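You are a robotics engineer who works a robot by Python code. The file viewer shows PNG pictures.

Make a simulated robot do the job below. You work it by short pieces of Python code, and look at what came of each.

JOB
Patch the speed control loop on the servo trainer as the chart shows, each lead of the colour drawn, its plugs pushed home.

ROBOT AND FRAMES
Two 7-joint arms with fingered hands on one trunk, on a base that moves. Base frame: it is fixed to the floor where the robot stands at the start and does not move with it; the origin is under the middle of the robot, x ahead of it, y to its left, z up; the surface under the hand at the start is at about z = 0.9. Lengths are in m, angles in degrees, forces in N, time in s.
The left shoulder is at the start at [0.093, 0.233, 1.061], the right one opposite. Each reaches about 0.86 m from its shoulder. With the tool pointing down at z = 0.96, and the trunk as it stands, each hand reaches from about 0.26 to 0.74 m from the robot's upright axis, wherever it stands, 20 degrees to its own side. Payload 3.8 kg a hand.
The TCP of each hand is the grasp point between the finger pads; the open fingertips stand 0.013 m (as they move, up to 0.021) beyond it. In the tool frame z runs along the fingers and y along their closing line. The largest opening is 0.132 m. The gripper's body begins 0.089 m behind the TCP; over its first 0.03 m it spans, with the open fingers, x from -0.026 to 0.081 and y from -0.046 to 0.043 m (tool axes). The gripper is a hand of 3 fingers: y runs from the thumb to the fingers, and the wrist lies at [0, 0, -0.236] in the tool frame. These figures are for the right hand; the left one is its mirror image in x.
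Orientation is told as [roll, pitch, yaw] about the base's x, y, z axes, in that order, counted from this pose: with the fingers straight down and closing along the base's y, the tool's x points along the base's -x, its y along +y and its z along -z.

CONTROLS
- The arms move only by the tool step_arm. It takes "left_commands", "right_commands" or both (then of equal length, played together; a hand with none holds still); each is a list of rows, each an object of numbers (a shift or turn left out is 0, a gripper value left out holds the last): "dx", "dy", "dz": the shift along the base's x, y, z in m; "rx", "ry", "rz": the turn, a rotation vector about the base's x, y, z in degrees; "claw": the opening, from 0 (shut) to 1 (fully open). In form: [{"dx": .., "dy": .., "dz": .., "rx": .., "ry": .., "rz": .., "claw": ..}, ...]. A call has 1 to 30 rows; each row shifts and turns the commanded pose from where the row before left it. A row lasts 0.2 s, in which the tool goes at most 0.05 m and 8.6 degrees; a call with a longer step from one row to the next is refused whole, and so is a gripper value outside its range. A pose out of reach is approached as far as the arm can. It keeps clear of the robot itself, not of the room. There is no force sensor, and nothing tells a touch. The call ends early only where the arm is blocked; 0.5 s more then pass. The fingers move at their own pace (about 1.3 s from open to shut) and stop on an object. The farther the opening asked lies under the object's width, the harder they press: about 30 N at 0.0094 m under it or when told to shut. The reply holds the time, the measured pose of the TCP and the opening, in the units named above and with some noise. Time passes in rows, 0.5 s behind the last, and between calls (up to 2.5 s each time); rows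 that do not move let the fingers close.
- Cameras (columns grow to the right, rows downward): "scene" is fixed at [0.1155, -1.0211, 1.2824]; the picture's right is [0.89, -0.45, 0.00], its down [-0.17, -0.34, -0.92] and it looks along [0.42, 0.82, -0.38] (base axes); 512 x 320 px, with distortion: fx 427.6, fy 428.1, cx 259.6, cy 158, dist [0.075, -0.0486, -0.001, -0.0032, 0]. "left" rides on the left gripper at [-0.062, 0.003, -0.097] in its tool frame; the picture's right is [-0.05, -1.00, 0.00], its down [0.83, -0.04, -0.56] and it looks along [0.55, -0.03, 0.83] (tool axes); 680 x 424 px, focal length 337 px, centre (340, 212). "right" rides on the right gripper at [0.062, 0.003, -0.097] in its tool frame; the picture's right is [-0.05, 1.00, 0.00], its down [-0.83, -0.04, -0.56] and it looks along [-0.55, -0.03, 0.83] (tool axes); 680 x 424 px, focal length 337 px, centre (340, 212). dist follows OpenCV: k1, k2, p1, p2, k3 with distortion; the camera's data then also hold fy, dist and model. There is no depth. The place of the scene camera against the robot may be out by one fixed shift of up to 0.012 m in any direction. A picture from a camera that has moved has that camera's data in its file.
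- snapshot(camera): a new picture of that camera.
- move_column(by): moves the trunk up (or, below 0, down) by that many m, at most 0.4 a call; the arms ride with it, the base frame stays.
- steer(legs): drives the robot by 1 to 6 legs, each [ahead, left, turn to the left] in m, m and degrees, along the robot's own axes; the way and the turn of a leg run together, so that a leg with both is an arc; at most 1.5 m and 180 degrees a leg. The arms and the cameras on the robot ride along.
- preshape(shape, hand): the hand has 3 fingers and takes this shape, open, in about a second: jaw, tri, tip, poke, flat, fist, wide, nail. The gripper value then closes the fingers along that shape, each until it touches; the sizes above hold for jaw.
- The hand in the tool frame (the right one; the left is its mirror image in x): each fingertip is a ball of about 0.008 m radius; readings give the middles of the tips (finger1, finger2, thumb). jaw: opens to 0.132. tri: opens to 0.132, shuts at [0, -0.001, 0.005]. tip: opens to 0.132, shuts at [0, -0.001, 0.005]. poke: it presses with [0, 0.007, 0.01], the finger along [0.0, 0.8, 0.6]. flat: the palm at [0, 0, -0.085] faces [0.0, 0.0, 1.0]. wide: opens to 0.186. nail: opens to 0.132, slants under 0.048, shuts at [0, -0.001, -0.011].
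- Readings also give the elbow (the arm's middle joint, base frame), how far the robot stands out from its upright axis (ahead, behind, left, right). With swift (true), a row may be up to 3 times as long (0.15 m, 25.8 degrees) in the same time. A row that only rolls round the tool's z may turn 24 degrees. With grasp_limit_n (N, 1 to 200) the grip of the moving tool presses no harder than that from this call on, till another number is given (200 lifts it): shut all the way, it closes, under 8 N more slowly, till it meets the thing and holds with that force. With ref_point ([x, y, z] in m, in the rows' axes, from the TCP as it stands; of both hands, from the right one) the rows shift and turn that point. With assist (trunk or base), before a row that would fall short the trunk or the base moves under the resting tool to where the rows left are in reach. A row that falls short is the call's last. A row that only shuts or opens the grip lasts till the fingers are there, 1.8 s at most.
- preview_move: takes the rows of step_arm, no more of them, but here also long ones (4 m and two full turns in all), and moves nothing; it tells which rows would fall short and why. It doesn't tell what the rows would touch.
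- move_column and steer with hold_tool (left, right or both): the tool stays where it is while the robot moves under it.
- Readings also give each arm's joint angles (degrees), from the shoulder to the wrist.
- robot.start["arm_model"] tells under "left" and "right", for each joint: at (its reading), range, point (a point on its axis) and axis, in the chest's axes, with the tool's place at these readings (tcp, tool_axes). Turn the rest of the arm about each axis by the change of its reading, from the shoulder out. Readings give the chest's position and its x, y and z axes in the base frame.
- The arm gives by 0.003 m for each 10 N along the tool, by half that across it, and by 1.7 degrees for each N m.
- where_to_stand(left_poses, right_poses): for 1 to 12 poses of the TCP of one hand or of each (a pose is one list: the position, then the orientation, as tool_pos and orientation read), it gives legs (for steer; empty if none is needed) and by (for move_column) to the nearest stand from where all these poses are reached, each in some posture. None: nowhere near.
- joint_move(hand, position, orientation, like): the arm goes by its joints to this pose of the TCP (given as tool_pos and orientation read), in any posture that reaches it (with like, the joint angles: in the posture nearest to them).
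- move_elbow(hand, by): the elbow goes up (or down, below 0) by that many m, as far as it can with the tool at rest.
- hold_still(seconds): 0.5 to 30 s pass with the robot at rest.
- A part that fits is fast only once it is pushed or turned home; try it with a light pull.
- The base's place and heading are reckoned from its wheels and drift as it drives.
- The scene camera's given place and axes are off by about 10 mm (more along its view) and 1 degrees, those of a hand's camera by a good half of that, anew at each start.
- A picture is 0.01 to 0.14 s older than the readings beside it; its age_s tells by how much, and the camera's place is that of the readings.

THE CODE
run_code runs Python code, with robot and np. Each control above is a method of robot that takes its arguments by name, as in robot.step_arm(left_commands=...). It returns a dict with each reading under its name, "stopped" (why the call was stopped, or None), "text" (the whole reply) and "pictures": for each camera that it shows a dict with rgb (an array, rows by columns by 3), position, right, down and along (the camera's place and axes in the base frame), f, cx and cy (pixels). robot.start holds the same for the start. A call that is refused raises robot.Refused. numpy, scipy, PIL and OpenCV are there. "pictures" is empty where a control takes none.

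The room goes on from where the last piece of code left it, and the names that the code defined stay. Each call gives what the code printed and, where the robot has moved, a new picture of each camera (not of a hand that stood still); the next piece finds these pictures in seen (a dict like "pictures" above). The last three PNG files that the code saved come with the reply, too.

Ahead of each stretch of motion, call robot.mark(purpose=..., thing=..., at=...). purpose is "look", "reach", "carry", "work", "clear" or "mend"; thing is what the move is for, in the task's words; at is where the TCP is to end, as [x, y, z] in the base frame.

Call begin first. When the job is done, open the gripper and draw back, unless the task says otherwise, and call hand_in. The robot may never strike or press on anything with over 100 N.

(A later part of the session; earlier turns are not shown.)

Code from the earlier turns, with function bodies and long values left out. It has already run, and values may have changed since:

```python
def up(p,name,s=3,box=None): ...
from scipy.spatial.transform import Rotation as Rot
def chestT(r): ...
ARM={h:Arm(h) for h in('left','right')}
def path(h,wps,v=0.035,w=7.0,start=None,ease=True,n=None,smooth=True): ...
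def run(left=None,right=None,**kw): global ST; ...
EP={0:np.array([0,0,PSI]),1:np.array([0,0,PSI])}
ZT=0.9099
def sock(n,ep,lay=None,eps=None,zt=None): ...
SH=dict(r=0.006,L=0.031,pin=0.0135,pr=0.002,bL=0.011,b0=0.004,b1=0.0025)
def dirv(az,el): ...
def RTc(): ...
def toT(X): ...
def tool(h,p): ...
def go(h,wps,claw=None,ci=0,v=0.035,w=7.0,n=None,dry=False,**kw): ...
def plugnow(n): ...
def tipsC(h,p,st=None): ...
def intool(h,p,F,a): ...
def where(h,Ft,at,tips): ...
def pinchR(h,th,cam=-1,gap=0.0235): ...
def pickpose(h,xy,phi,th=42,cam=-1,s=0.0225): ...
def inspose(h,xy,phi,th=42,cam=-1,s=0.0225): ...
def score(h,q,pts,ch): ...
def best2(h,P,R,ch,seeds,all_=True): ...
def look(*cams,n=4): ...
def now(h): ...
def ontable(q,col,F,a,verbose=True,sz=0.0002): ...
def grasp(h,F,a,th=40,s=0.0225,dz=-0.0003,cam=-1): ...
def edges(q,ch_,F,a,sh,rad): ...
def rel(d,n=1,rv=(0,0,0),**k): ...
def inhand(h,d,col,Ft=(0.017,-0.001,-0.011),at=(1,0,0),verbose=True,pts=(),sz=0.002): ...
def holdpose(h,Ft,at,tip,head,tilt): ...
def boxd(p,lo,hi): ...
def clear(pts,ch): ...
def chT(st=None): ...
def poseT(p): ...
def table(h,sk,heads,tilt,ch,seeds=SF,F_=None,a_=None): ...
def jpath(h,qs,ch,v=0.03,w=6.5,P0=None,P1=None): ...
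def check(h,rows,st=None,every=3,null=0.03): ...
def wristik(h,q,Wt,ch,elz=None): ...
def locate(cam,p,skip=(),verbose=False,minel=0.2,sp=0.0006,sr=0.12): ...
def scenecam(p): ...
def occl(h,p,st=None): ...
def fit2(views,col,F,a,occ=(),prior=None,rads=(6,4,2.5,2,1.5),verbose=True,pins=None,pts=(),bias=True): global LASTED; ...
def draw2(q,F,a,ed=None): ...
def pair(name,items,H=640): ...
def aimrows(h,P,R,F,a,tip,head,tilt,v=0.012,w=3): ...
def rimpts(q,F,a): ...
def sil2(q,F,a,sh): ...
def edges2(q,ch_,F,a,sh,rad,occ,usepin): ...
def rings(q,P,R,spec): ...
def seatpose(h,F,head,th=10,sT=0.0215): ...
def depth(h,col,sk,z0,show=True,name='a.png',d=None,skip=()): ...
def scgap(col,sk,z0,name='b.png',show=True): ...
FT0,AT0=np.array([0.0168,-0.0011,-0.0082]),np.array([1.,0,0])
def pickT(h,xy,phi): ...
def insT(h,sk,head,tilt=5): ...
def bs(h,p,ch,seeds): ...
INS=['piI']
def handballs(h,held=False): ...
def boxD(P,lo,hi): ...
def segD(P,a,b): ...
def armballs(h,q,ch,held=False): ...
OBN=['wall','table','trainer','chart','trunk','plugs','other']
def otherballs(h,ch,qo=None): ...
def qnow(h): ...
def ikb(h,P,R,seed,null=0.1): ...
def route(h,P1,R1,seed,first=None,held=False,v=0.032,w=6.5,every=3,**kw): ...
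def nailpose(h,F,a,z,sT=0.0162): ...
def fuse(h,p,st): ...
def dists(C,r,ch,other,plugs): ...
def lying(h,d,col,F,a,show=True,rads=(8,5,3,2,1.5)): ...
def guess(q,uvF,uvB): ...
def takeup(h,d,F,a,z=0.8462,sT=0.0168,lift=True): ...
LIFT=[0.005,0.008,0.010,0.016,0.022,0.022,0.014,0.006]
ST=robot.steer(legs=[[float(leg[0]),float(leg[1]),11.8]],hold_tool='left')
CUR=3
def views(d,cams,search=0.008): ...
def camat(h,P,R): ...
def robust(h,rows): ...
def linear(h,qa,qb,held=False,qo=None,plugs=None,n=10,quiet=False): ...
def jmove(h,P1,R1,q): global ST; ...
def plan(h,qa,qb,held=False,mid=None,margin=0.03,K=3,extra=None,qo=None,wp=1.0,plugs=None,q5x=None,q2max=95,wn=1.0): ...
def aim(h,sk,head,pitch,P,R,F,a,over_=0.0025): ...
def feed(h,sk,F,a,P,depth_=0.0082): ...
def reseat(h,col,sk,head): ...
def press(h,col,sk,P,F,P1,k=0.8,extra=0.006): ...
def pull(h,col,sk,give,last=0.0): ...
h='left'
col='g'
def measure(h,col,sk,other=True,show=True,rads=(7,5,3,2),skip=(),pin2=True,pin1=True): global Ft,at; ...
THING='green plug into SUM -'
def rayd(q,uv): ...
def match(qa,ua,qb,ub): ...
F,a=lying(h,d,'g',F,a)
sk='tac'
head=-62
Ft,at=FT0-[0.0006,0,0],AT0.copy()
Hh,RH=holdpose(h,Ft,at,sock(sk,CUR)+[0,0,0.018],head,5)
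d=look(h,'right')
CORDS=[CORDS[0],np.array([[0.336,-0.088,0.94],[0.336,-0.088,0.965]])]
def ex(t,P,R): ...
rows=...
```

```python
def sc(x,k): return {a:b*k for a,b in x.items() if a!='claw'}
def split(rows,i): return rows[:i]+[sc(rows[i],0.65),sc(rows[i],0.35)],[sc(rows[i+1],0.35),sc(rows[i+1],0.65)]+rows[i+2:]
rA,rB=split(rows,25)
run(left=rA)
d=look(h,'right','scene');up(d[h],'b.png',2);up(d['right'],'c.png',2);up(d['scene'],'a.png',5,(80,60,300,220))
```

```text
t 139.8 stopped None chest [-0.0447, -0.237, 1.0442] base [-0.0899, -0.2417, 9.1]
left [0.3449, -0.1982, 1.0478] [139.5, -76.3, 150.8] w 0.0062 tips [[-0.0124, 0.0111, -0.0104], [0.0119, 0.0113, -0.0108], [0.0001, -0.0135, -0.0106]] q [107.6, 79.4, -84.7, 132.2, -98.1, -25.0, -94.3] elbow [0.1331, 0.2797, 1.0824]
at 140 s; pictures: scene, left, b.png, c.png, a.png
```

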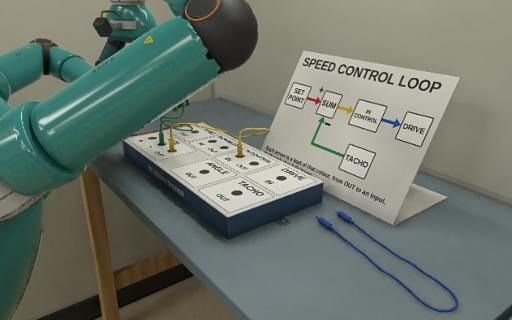

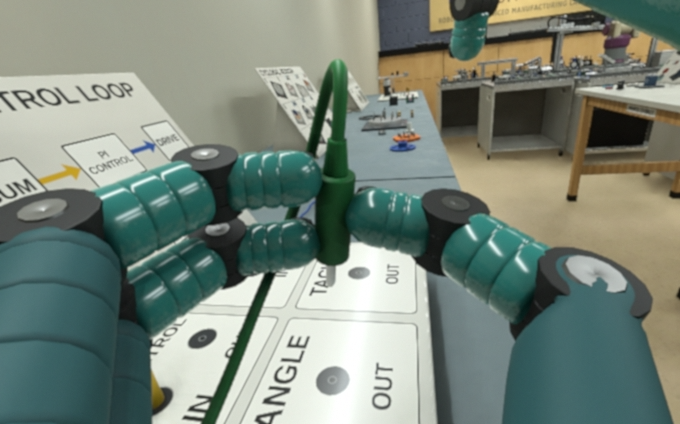

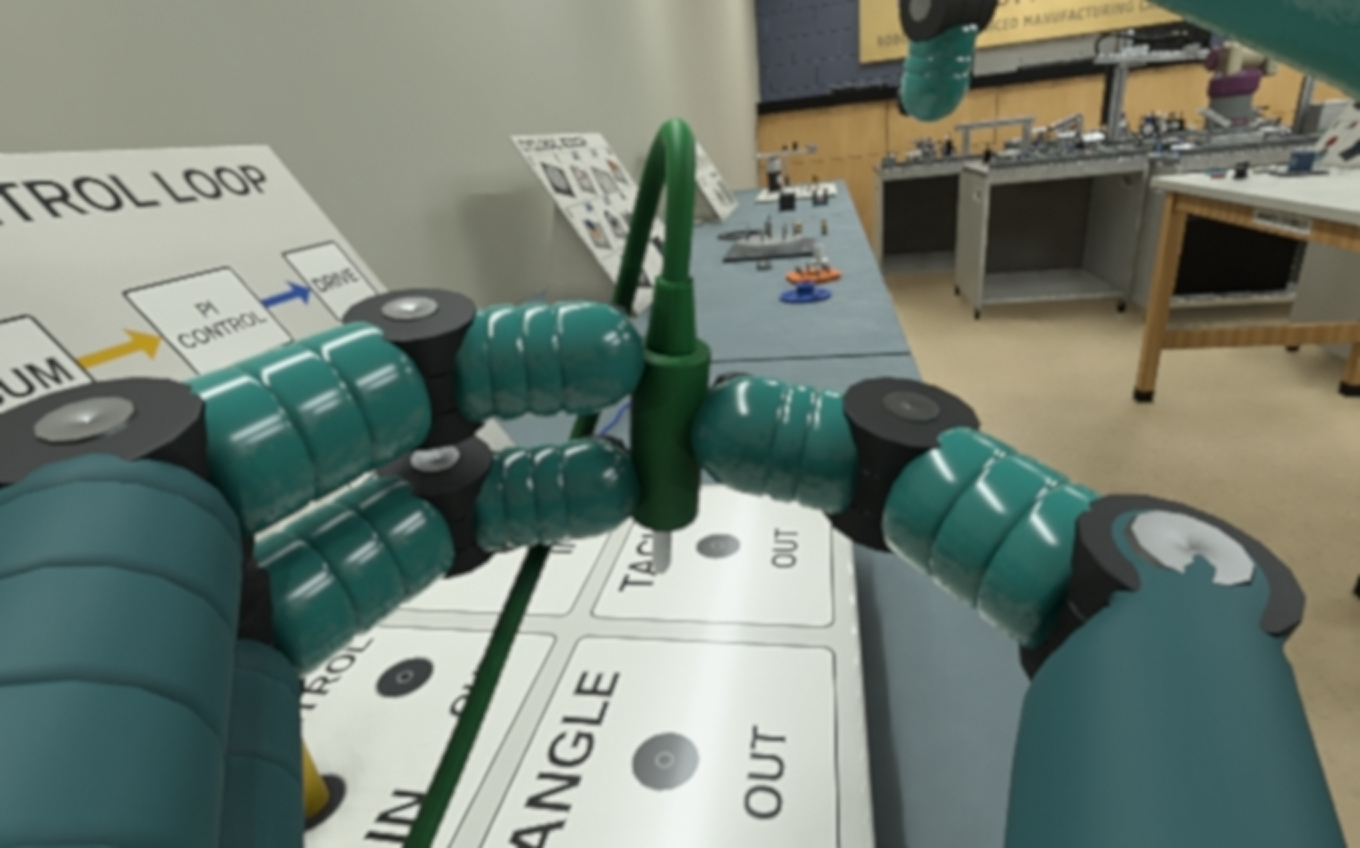

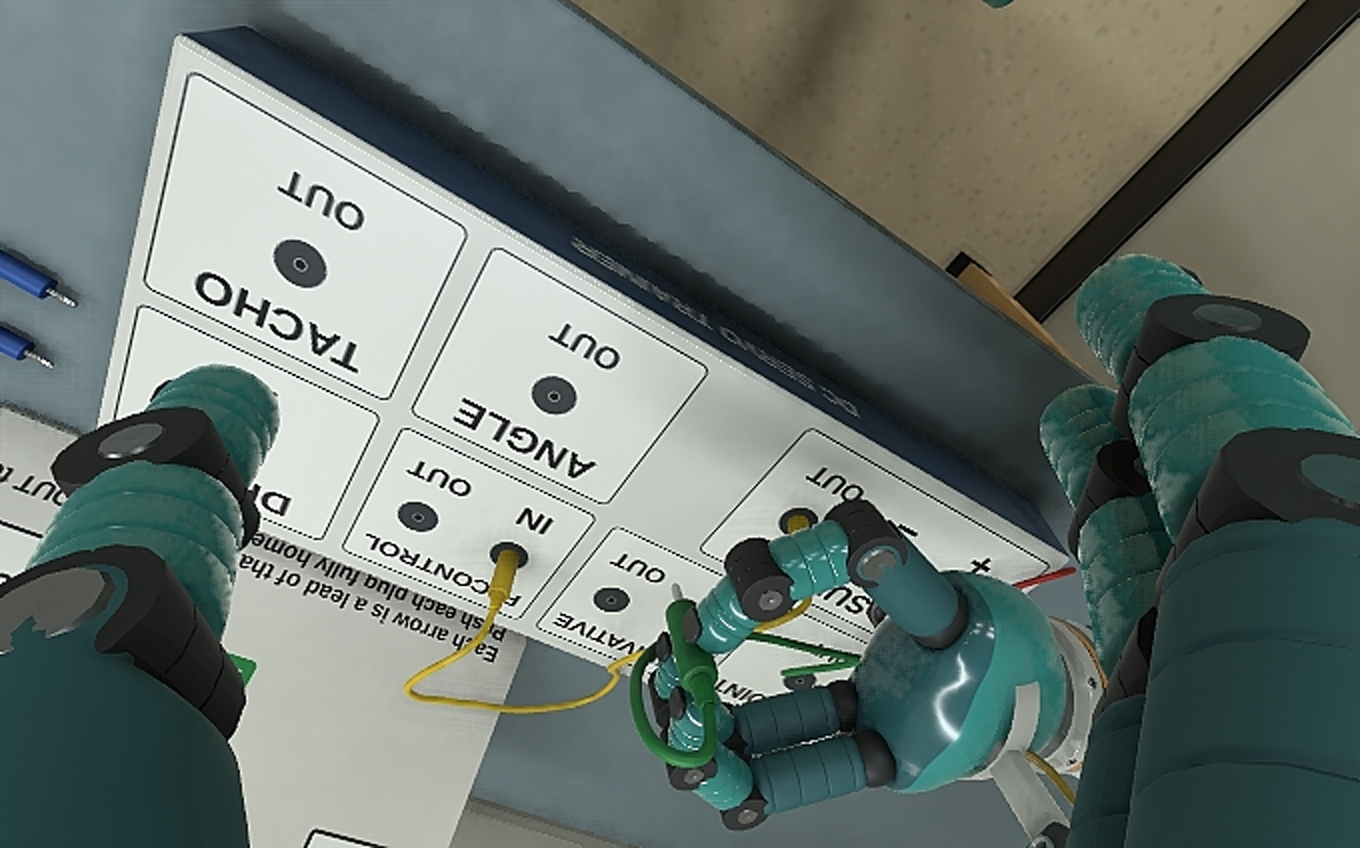

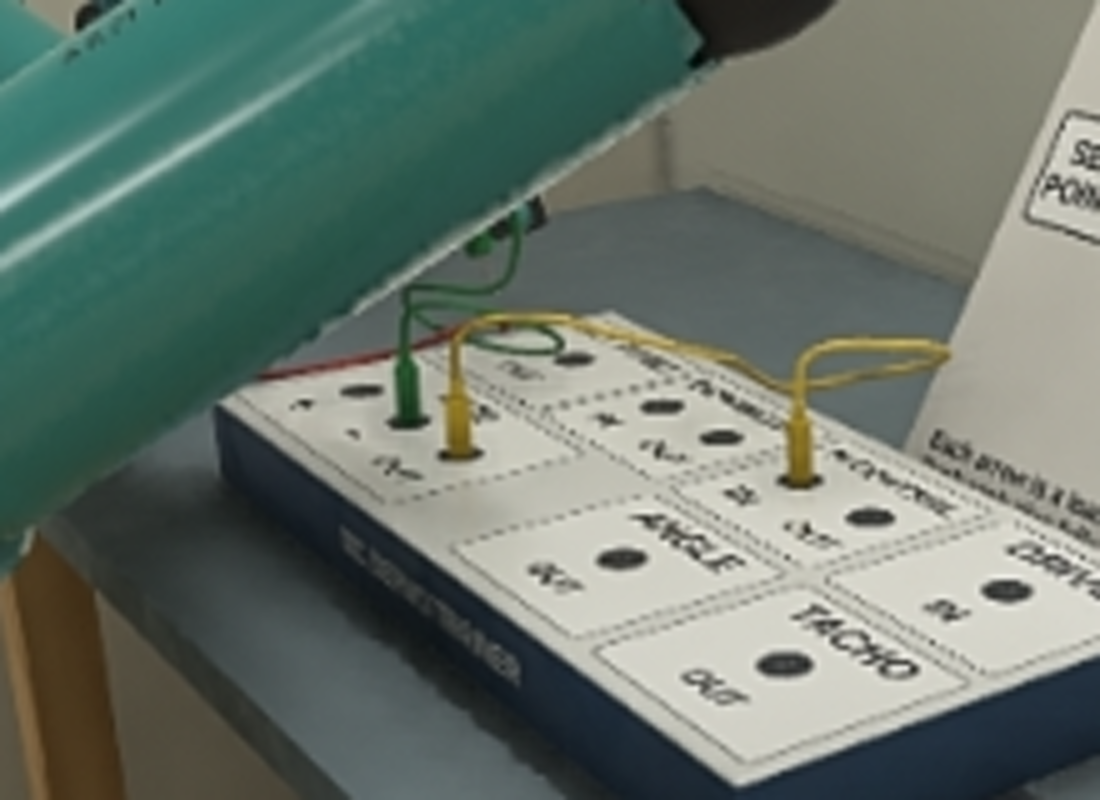

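```python
def clr(h,rows,held=True):
    A=ARM[h];ch=chestT(ST);q=qnow(h);P,R,*_=A.fk(q,ch);other=otherballs(h,ch)
    for x in rows:
        d_=np.array([x.get(k,0) for k in('dx','dy','dz')]);rv=np.array([x.get(k,0) for k in('rx','ry','rz')])
        for j in range(2):
            P=P+d_/2;R=Rot.from_rotvec(rv/2,degrees=True).as_matrix()@R;q,e,m,pts=A.ik(P,R,q,ch,it=4,null=0)
        D=dists(*armballs(h,q,ch,held)[:2],ch,other,INS)
        print(q.round().astype(int),toT(P).round(2),'el',toT(pts[3]).round(2),dict(zip(OBN,(D.min(1)*100).round(1).tolist())))
clr(h,rB)
```

```text
[108  78 -84 132 -95 -24 -96] [ 0.3  -0.26  1.05] el [0.18 0.25 1.08] {'wall': 16.3, 'table': 11.3, 'trainer': 6.4, 'chart': 24.1, 'trunk': 14.7, 'plugs': 3.5, 'other': 6.6}
[ 108   74  -83  132  -88  -23 -101] [ 0.3  -0.27  1.05] el [0.2  0.24 1.07] {'wall': 17.5, 'table': 11.3, 'trainer': 6.4, 'chart': 24.2, 'trunk': 14.4, 'plugs': 3.5, 'other': 6.1}
[ 110   70  -84  131  -77  -21 -108] [ 0.3  -0.3   1.04] el [0.21 0.22 1.07] {'wall': 19.6, 'table': 11.6, 'trainer': 6.7, 'chart': 24.4, 'trunk': 14.0, 'plugs': 3.9, 'other': 5.8}
[ 113   65  -86  130  -67  -21 -115] [ 0.29 -0.33  1.04] el [0.23 0.2  1.08] {'wall': 21.9, 'table': 11.8, 'trainer': 7.0, 'chart': 24.6, 'trunk': 13.8, 'plugs': 4.1, 'other': 5.5}
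[ 117   60  -90  129  -58  -24 -120] [ 0.29 -0.35  1.03] el [0.25 0.17 1.09] {'wall': 24.7, 'table': 11.7, 'trainer': 6.9, 'chart': 24.7, 'trunk': 13.6, 'plugs': 4.4, 'other': 4.6}
[ 121   55  -94  127  -50  -28 -125] [ 0.29 -0.38  1.02] el [0.26 0.14 1.1 ] {'wall': 27.7, 'table': 11.2, 'trainer': 6.6, 'chart': 24.2, 'trunk': 12.8, 'plugs': 4.6, 'other': 4.6}
[ 125   50  -98  125  -42  -33 -129] [ 0.3 -0.4  1. ] el [0.27 0.11 1.11] {'wall': 30.8, 'table': 10.5, 'trainer': 6.0, 'chart': 23.2, 'trunk': 12.2, 'plugs': 5.1, 'other': 4.8}
[ 127   45 -101  123  -34  -39 -134] [ 0.31 -0.42  0.99] el [0.27 0.08 1.11] {'wall': 33.8, 'table': 9.6, 'trainer': 5.2, 'chart': 21.9, 'trunk': 11.7, 'plugs': 5.0, 'other': 4.0}
[ 130   40 -104  121  -28  -45 -138] [ 0.33 -0.43  0.97] el [0.28 0.05 1.12] {'wall': 36.5, 'table': 8.6, 'trainer': 3.6, 'chart': 20.4, 'trunk': 11.4, 'plugs': 5.1, 'other': 4.2}
[ 131   37 -106  119  -23  -49 -141] [ 0.34 -0.43  0.95] el [0.28 0.03 1.12] {'wall': 38.2, 'table': 7.3, 'trainer': 2.3, 'chart': 19.3, 'trunk': 11.3, 'plugs': 5.3, 'other': 4.7}
[ 132   36 -107  119  -21  -50 -142] [ 0.34 -0.43  0.95] el [0.28 0.03 1.13] {'wall': 39.0, 'table': 6.7, 'trainer': 1.7, 'chart': 18.9, 'trunk': 11.2, 'plugs': 5.5, 'other': 5.1}
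at 140 s; pictures: none, as the robot has not moved
```

```python
run(left=rB)
d,P,R,F,a=measure(h,col,sk);up(d['right'],'b.png',2);up(look('scene')['scene'],'c.png',5,(80,80,300,240))
```

```text
t 142.3 stopped None chest [-0.0435, -0.2351, 1.0431] base [-0.0899, -0.2417, 9.1]
left [0.4089, -0.3763, 0.9495] [-2.4, -85.0, -50.0] w 0.0061 tips [[-0.0121, 0.0102, -0.0109], [0.0119, 0.0113, -0.0108], [0.0001, -0.0135, -0.0106]] q [132.0, 36.1, -106.9, 118.8, -20.8, -50.3, -142.6] elbow [0.275, 0.0665, 1.1227]
   left ['tac'] nudge [-1.7 -0.  -0. ] [ 0.   -0.1   0.03] rms px 0.05
F [ 0.4043 -0.3683  0.9333] a [-0.0968  0.1168 -0.9884] n [41, 35] cost 24.4 sd [0.11 0.11 0.16 0.14 0.1 ] bias [-1.04 -0.12]
tip-hole mm [ 0.4  1.6 18.9] axis at panel [-1.4  3.8] gap 32.8 lean [-5.5  6.7] | in hand [16.4 -1.2 -9. ] [ 0.998 -0.002 -0.064]
at 142 s; pictures: scene, left, a.png, b.png, c.png
```

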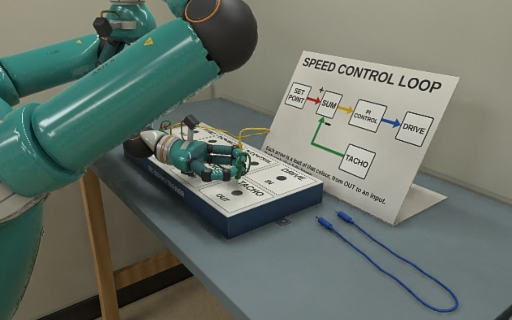

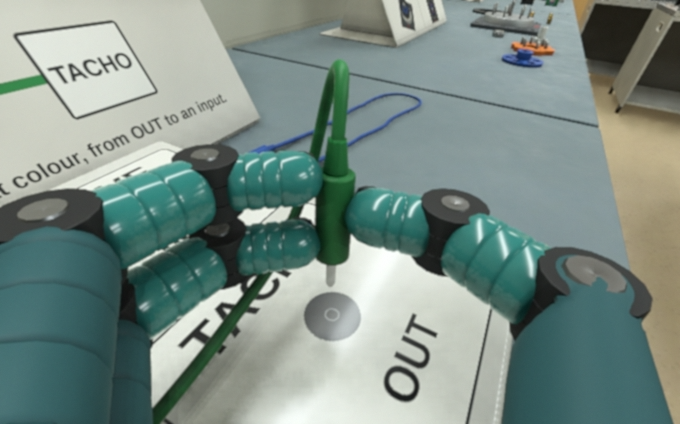

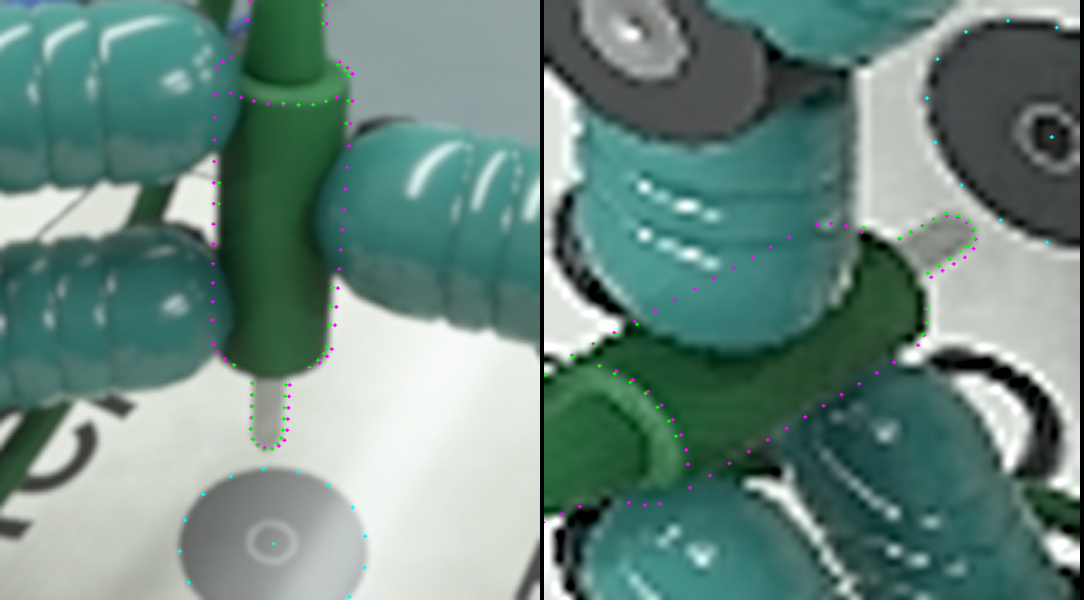

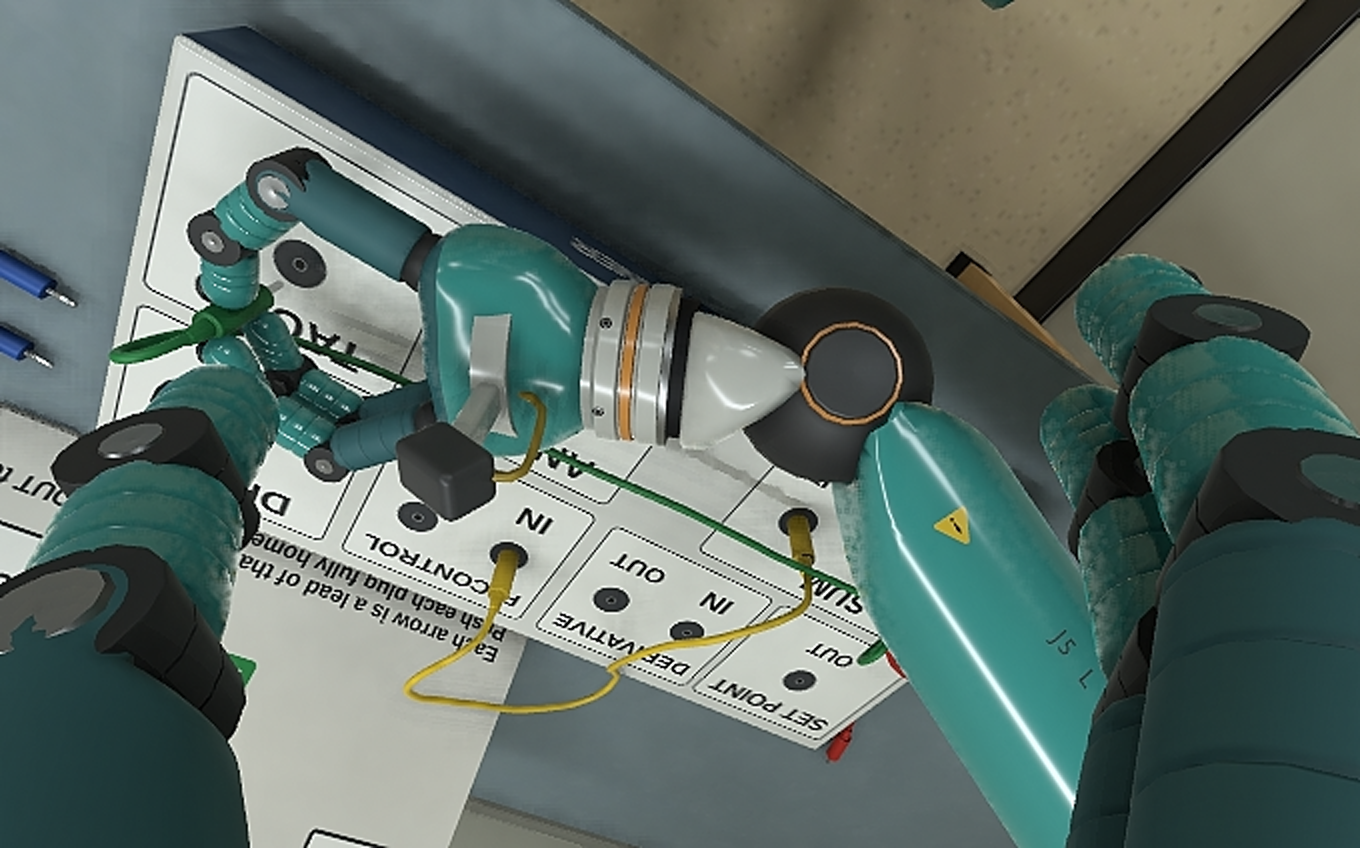

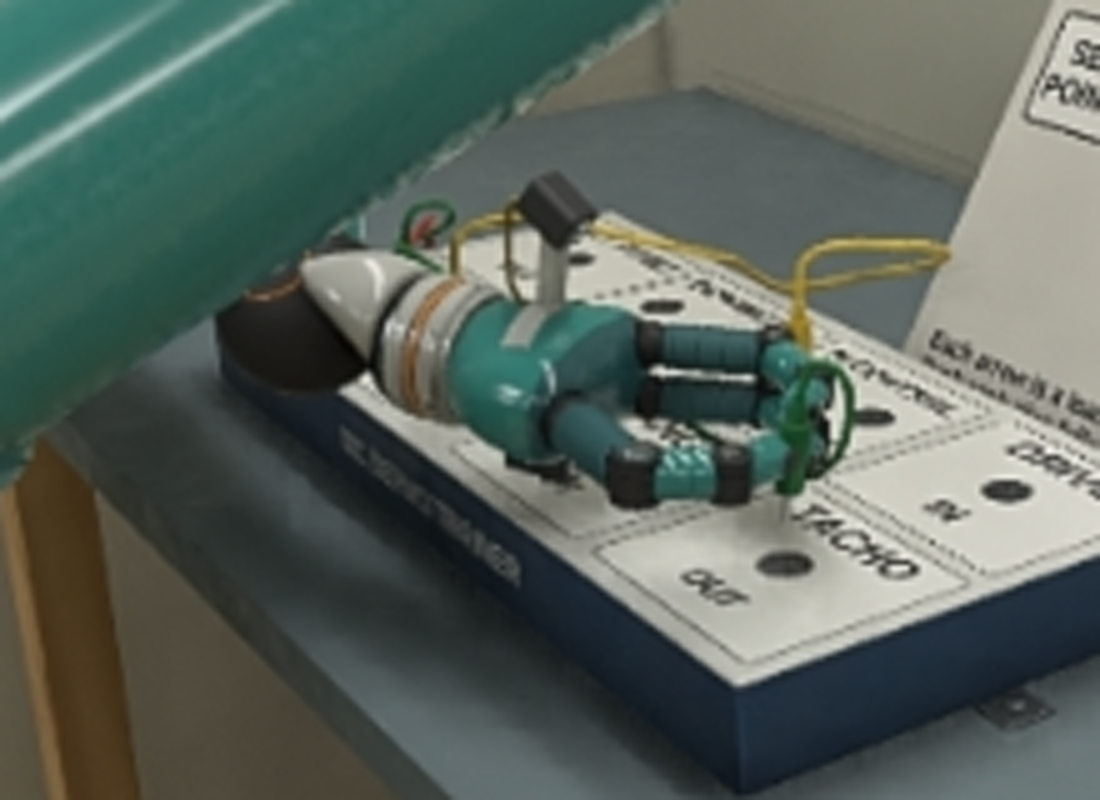

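```python
def rolled(P1,R1,pivot,deg):
    """turn the pose about the tool's z through pivot, so that the finger side (+y) rises"""
    ax=np.cross(R1[:,1],[0,0,1.]);ax/=np.linalg.norm(ax);Q=Rot.from_rotvec(ax*deg,degrees=True).as_matrix();return pivot+Q@(P1-pivot),Q@R1
def aim(h,sk,head,pitch,P,R,F,a,over_=0.0025,roll=0):
    lean=pitch-np.degrees(np.arcsin((R.T@a)[2]));dv=dirv(np.radians(head)+EP[CUR][2],0)
    tip=sock(sk,CUR)+[0,0,over_]+dv*np.tan(np.radians(lean))*(over_+0.001)
    P1,R1=holdpose(h,R.T@(F-P),R.T@a,tip,head,lean)
    if roll: P1,R1=rolled(P1,R1,sock(sk,CUR)-[0,0,0.001],roll)
    return path(h,[(P1,R1)],v=0.007,w=3,start=(P,R))
run(left=aim(h,sk,head,4.0,P,R,F,a,roll=2))
d,P,R,F,a=measure(h,col,sk,pin2=False,rads=(5,3,2));print(np.degrees(np.arcsin(R[2])).round(1));up(look('scene',n=8)['scene'],'c.png',8,(150,125,270,205))
```

```text
t 143.6 stopped None chest [-0.0435, -0.2351, 1.0431] base [-0.0899, -0.2417, 9.1]
left [0.4079, -0.3791, 0.9335] [28.9, -85.1, -81.5] w 0.0061 tips [[-0.0121, 0.0102, -0.0109], [0.0119, 0.0113, -0.0108], [0.0001, -0.0135, -0.0106]] q [129.9, 34.3, -108.1, 117.7, -24.2, -52.0, -144.0] elbow [0.2762, 0.059, 1.1089]
   left ['tac'] nudge [-1.4 -0.1  0. ] [ 0.01 -0.08  0.02] rms px 0.04
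F [ 0.4038 -0.3713  0.917 ] a [-0.0503  0.1399 -0.9889] n [41, 22] cost 17.5 sd [0.12 0.13 0.17 0.15 0.1 ] bias [-0.92 -0.3 ]
tip-hole mm [ 0.6 -1.1  2.6] axis at panel [ 0.5 -0.7] gap 16.5 lean [-2.9  8. ] | in hand [16.6 -1.  -8.5] [ 0.998  0.004 -0.068]
[-85.1   2.4  -4.3]
at 144 s; pictures: scene, left, a.png, c.png
```

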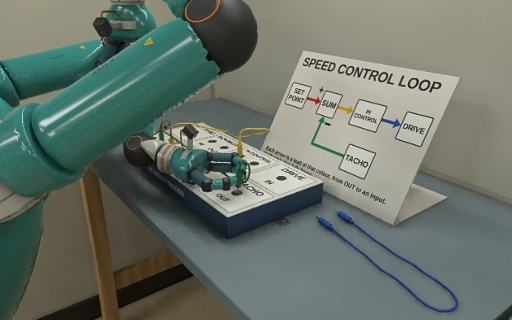

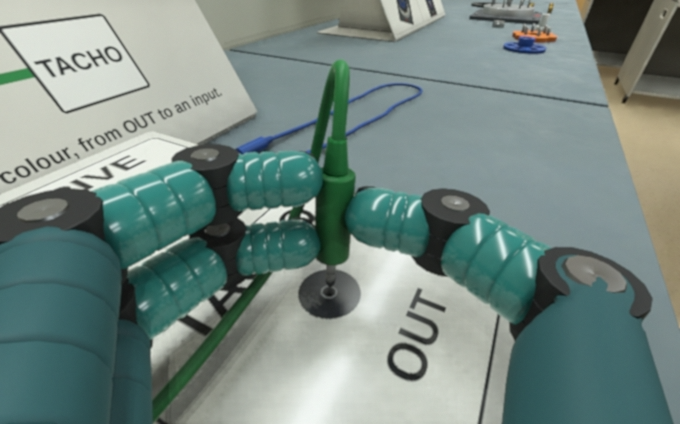

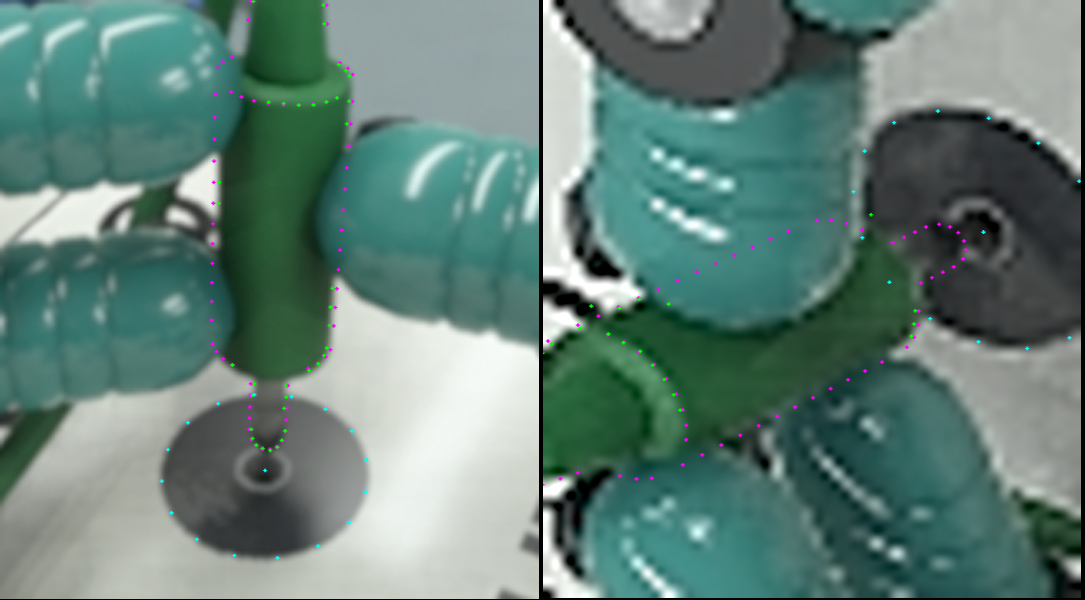

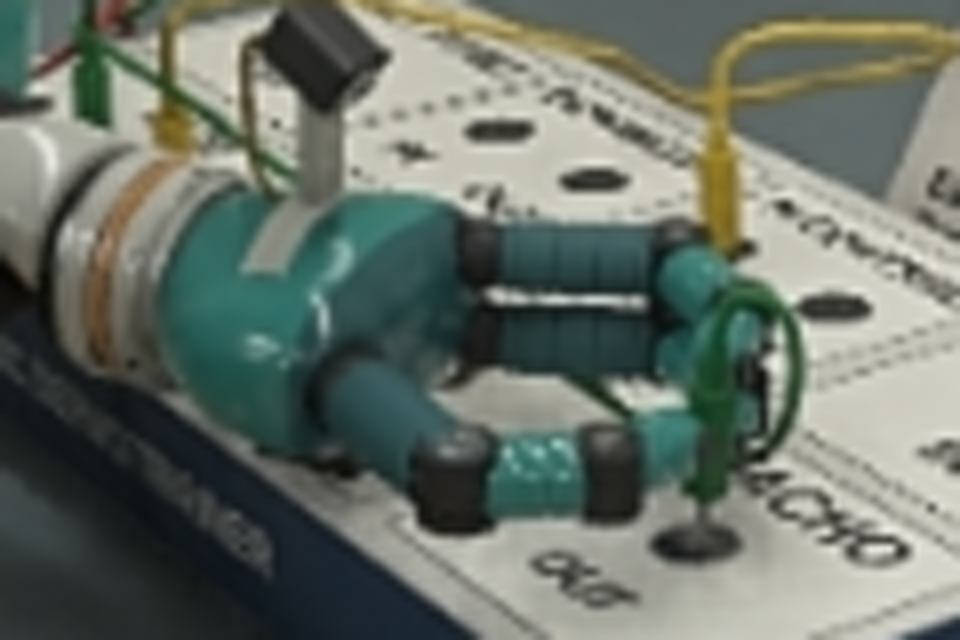

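```python
def feed(h,sk,F,a,P,depth_=0.0082,first=0.0042):
    X=sock(sk,CUR);cross=F+a*(F[2]-ZT)/-a[2];e=X-cross;e[2]=0;L=F[2]-SH['pin']-ZT
    lean=np.degrees(np.arccos(-a[2]));ah=np.r_[a[:2],0];ah/=np.linalg.norm(ah);back=np.clip((lean-3.5)*0.00085,0,0.0045)
    robot.mark(purpose='work',thing=THING,at=(P+[0,0,-L-depth_]).tolist());print('lean %.1f back %.1f'%(lean,back*1000))
    run(**{h:rel(e+a*0.0012,1,claw=0.0)+rel(a*(L+first-0.0012),3)+rel(ah*back+[0,0,first-depth_],3)},grasp_limit_n=15)
THING='green plug into TACHO OUT'
feed(h,sk,F,a,P)
d,P,R,F,a=measure(h,col,sk,pin2=False,pin1=False,rads=(6,4,3,2));up(look('scene',n=8)['scene'],'c.png',8,(150,125,270,205))
```

```text
lean 8.6 back 4.3
t 145.3 stopped None chest [-0.0435, -0.2352, 1.0431] base [-0.0899, -0.2417, 9.1]
left [0.405, -0.3742, 0.9244] [29.5, -85.2, -82.4] w 0.0045 tips [[-0.0119, 0.0089, -0.0113], [0.0114, 0.0099, -0.011], [0.0002, -0.0124, -0.012]] q [128.5, 34.7, -108.6, 118.2, -26.1, -52.7, -144.0] elbow [0.2802, 0.0629, 1.1034]
   left ['tac'] nudge [-1.4 -0.7  0.1] [ 0.05 -0.08  0.01] rms px 0.05
F [ 0.4017 -0.3675  0.9083] a [-0.0042  0.0716 -0.9974] n [23, 17] cost 8.3 sd [0.23 0.36 0.26 0.26 0.22] bias [-1.08 -0.12]
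tip-hole mm [-0.8  1.7 -6.2] axis at panel [-0.8  1.3] gap 7.8 lean [-0.2  4.1] | in hand [16.2 -1.4 -6.8] [ 1.    -0.001  0.013]
at 145 s; pictures: scene, left, a.png, c.png
```

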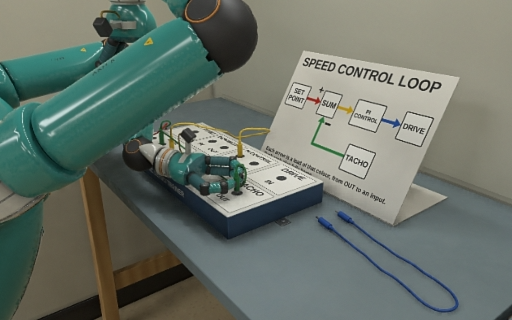

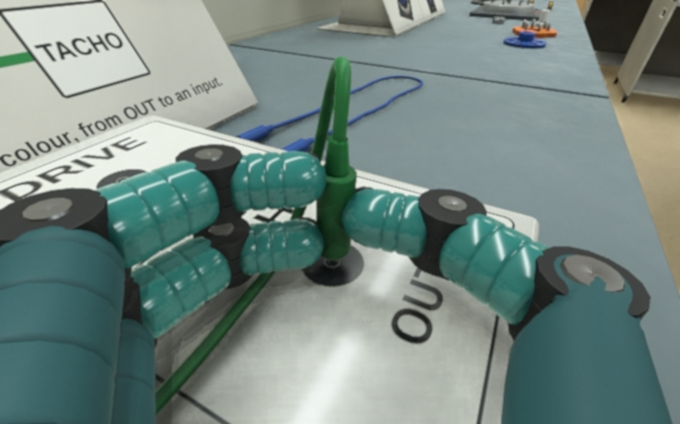

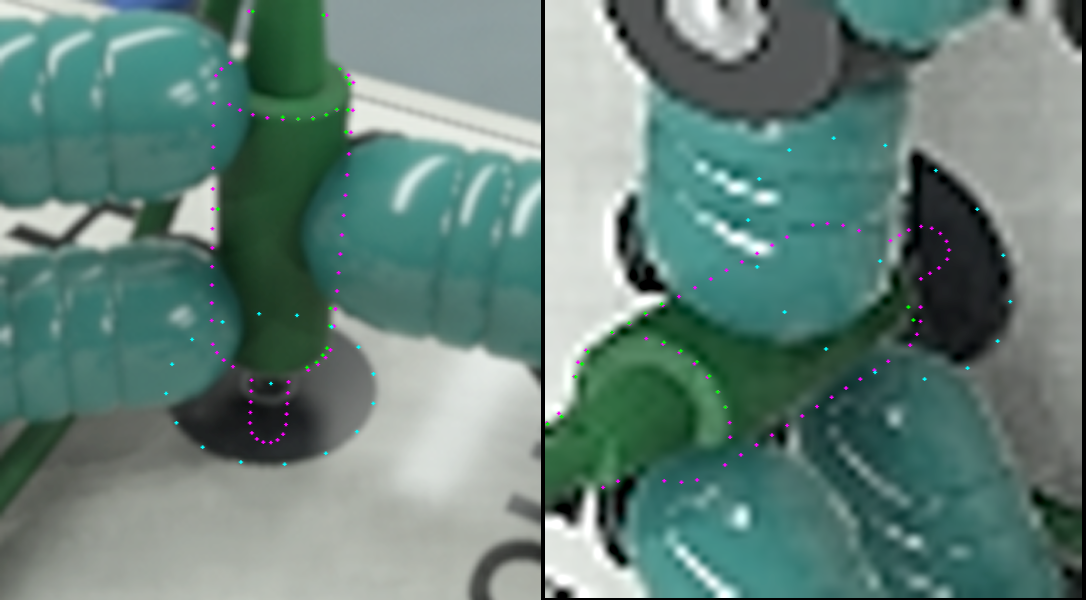

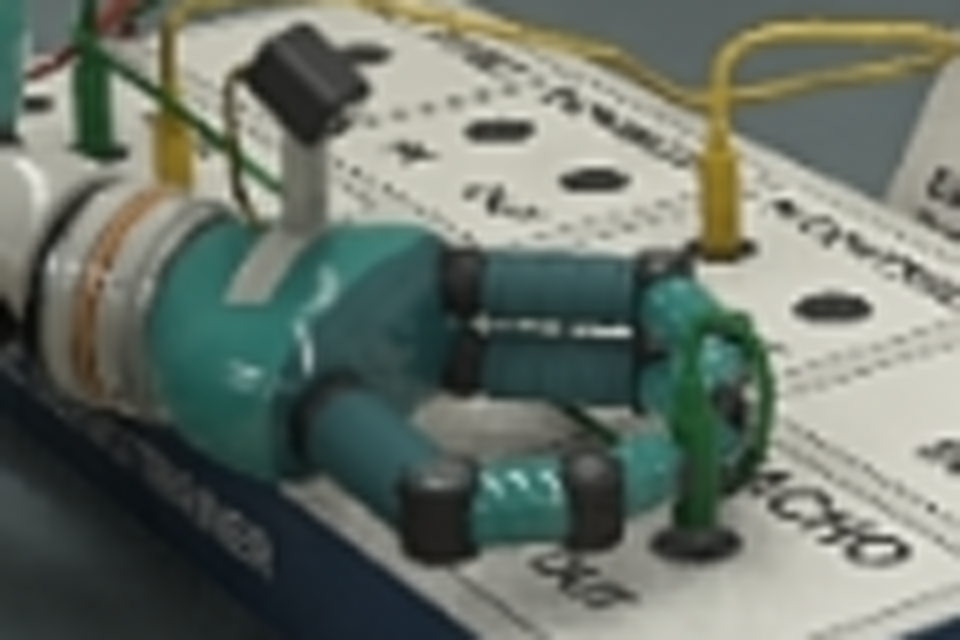

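```python
def reseat(h,col,sk,head,sT=0.021,roll=0):
    def sp(F):
        P1,R1=seatpose(h,F,head,sT=sT);return rolled(P1,R1,F+[0,0,sT],roll) if roll else (P1,R1)
    run(**{h:[{'claw':0.14}]})
    d,P,R,F=depth(h,col,sk,0.007,show=False,skip=INS)
    P1,R1=sp(F);run(**{h:path(h,[(P1,R1)],v=0.006,w=2.5,start=(P,R))})
    d,P,R,F=depth(h,col,sk,F[2]-ZT,skip=INS);P1,R1=sp(F);print('to go',((P1-P)*1000).round(1))
    return d,P,R,F,P1
d,P,R,F,P1=reseat(h,col,sk,head,sT=0.023,roll=6);up(look('scene',n=8)['scene'],'c.png',8,(150,125,270,205))
```

```text
t 146.7 stopped None chest [-0.0435, -0.2351, 1.0431] base [-0.0899, -0.2417, 9.1]
left [0.4046, -0.3729, 0.922] [28.5, -85.1, -81.1] w 0.0206 tips [[-0.012, 0.0175, -0.0104], [0.012, 0.02, -0.0109], [-0.0009, -0.0195, -0.013]] q [128.4, 34.8, -108.8, 118.3, -26.1, -52.7, -144.0] elbow [0.2802, 0.0629, 1.1034]
gap 10.3 mm n 53 in hand [12.2 -0.9 -8.8] sockets ['tac']
t 148.0 stopped None chest [-0.0435, -0.2351, 1.0431] base [-0.0899, -0.2417, 9.1]
left [0.4069, -0.3736, 0.9308] [31.9, -78.6, -84.3] w 0.0201 tips [[-0.012, 0.0175, -0.0104], [0.0118, 0.017, -0.0113], [-0.0009, -0.0195, -0.013]] q [135.5, 34.7, -110.4, 119.4, -16.5, -50.1, -147.7] elbow [0.2719, 0.0524, 1.1426]
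gap 7.7 mm n 51 in hand [23.8 -3.3 -4. ] sockets ['tac']
to go [ 2.  -2.4 -1.8]
at 148 s; pictures: scene, left, a.png, c.png
```

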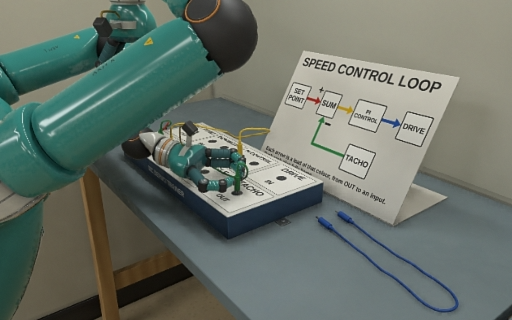

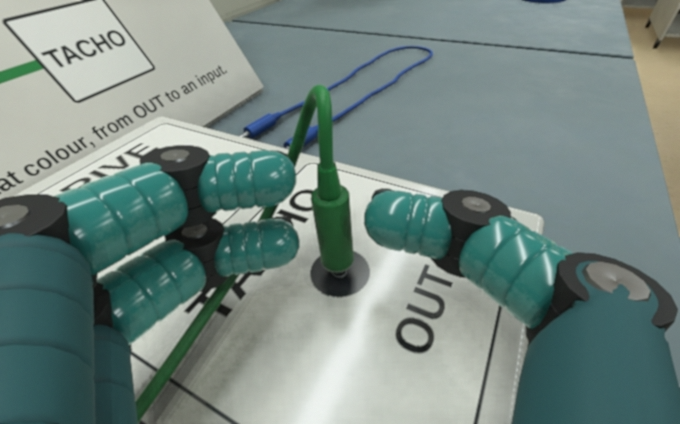

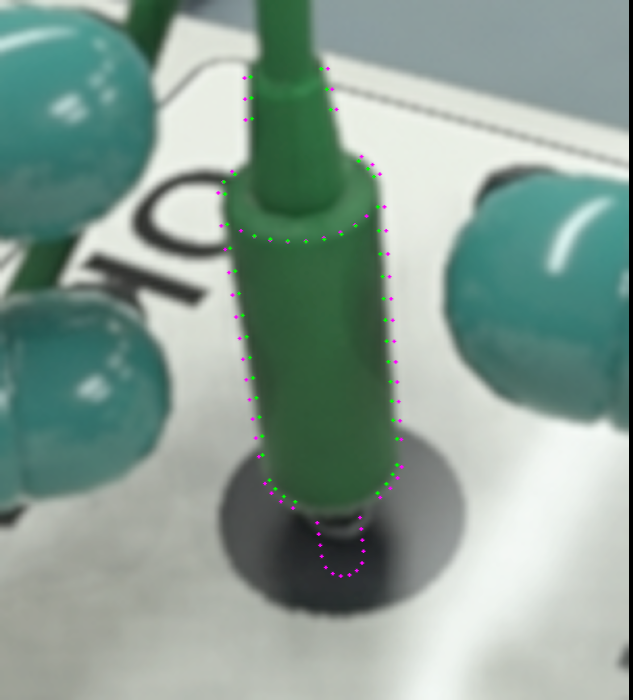

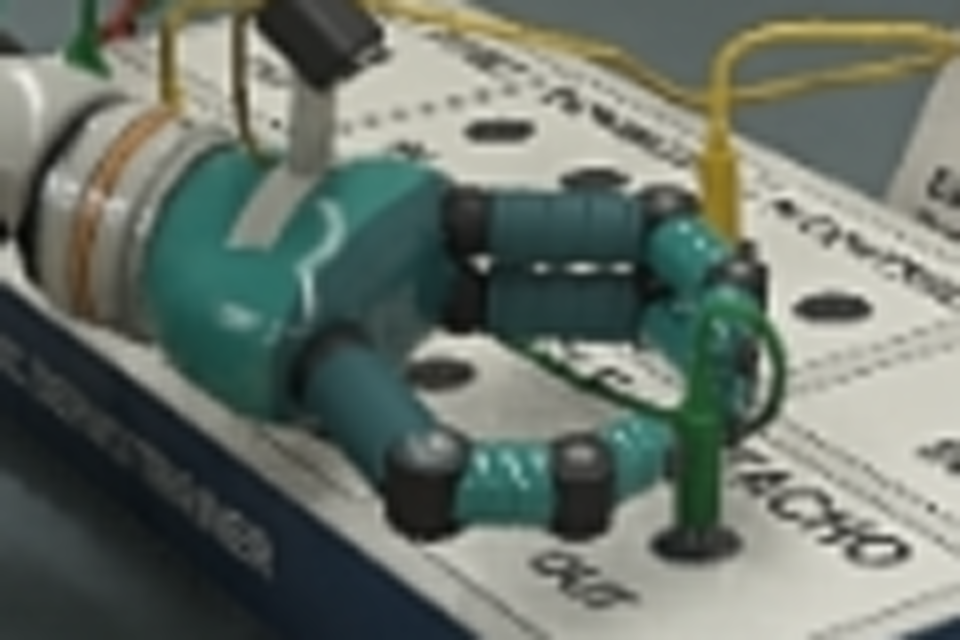

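```python
d,P,R,F,give=press(h,col,sk,P,F,P1,k=0.85);up(look('scene',n=8)['scene'],'c.png',8,(150,125,270,205))
```

```text
t 149.2 stopped None chest [-0.0435, -0.2351, 1.0431] base [-0.0899, -0.2417, 9.1]
left [0.4067, -0.3766, 0.929] [31.6, -78.6, -83.9] w 0.0054 tips [[-0.0118, 0.01, -0.0107], [0.0127, 0.0093, -0.0112], [0.0004, -0.0129, -0.0127]] q [135.3, 34.3, -110.3, 118.8, -16.5, -49.9, -147.7] elbow [0.2731, 0.0498, 1.1386]
t 150.9 stopped None chest [-0.0446, -0.2344, 1.0424] base [-0.09, -0.2417, 9.1]
left [0.4071, -0.3776, 0.9227] [33.0, -79.0, -85.3] w 0.0042 tips [[-0.0122, 0.0091, -0.0116], [0.0127, 0.0093, -0.0112], [0.0002, -0.0123, -0.0127]] q [133.9, 33.7, -110.5, 118.2, -18.1, -50.5, -147.6] elbow [0.2751, 0.0522, 1.1307]
gap 2.1 mm n 20 in hand [21.  -3.  -7.1] sockets ['tac']
give 7.0 mm
at 151 s; pictures: scene, left, a.png, c.png
```

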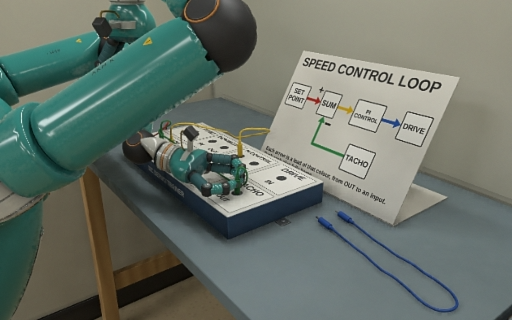

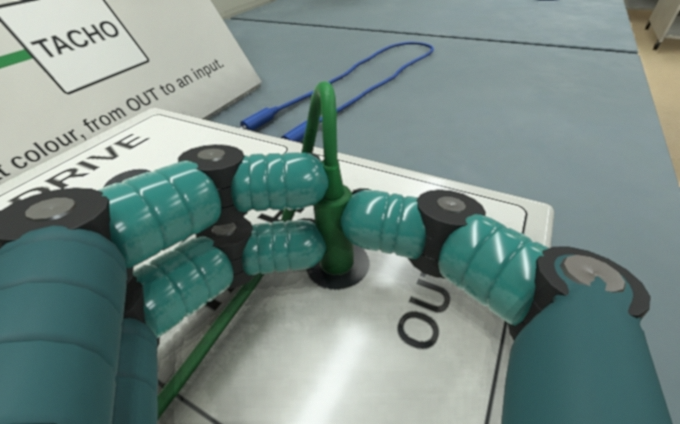

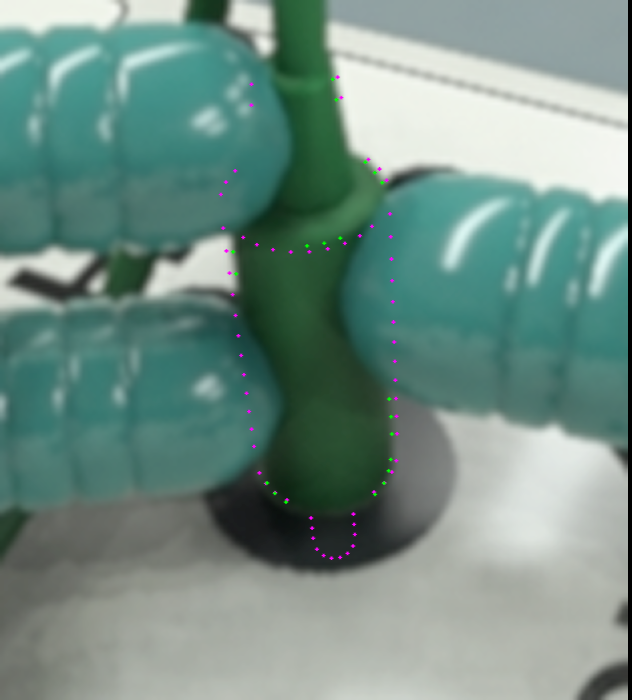

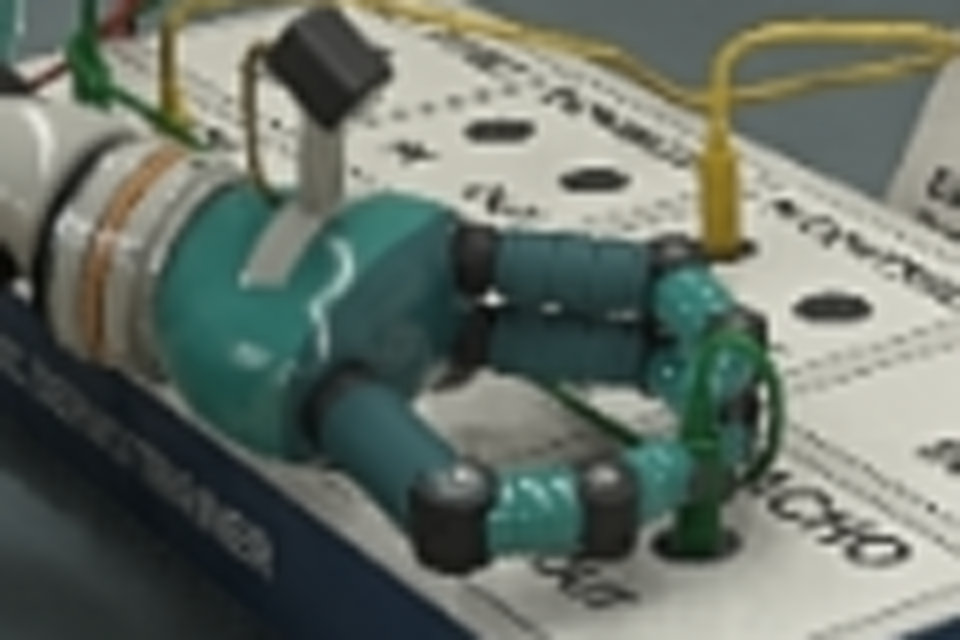

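```python
z0=now(h)[0][2]
run(left=rel([0,0,-0.003],2))
d,P,R,F=depth(h,col,sk,0.001,skip=INS);z1=now(h)[0][2];print('moved %.1f'%((z0-z1)*1000));give+=0.003-(z0-z1);up(look('scene',n=8)['scene'],'c.png',8,(150,125,270,205))
```

```text
t 151.5 stopped None chest [-0.0449, -0.2343, 1.0425] base [-0.09, -0.2417, 9.1]
left [0.4071, -0.3777, 0.9224] [34.0, -79.1, -86.3] w 0.0042 tips [[-0.0122, 0.0091, -0.0116], [0.0127, 0.0093, -0.0112], [0.0002, -0.0123, -0.0127]] q [133.7, 33.6, -110.5, 118.1, -18.4, -50.7, -147.6] elbow [0.2737, 0.05, 1.1304]
gap 2.1 mm n 19 in hand [20.8 -2.9 -7. ] sockets ['tac']
moved 0.7
at 152 s; pictures: scene, a.png, c.png
```

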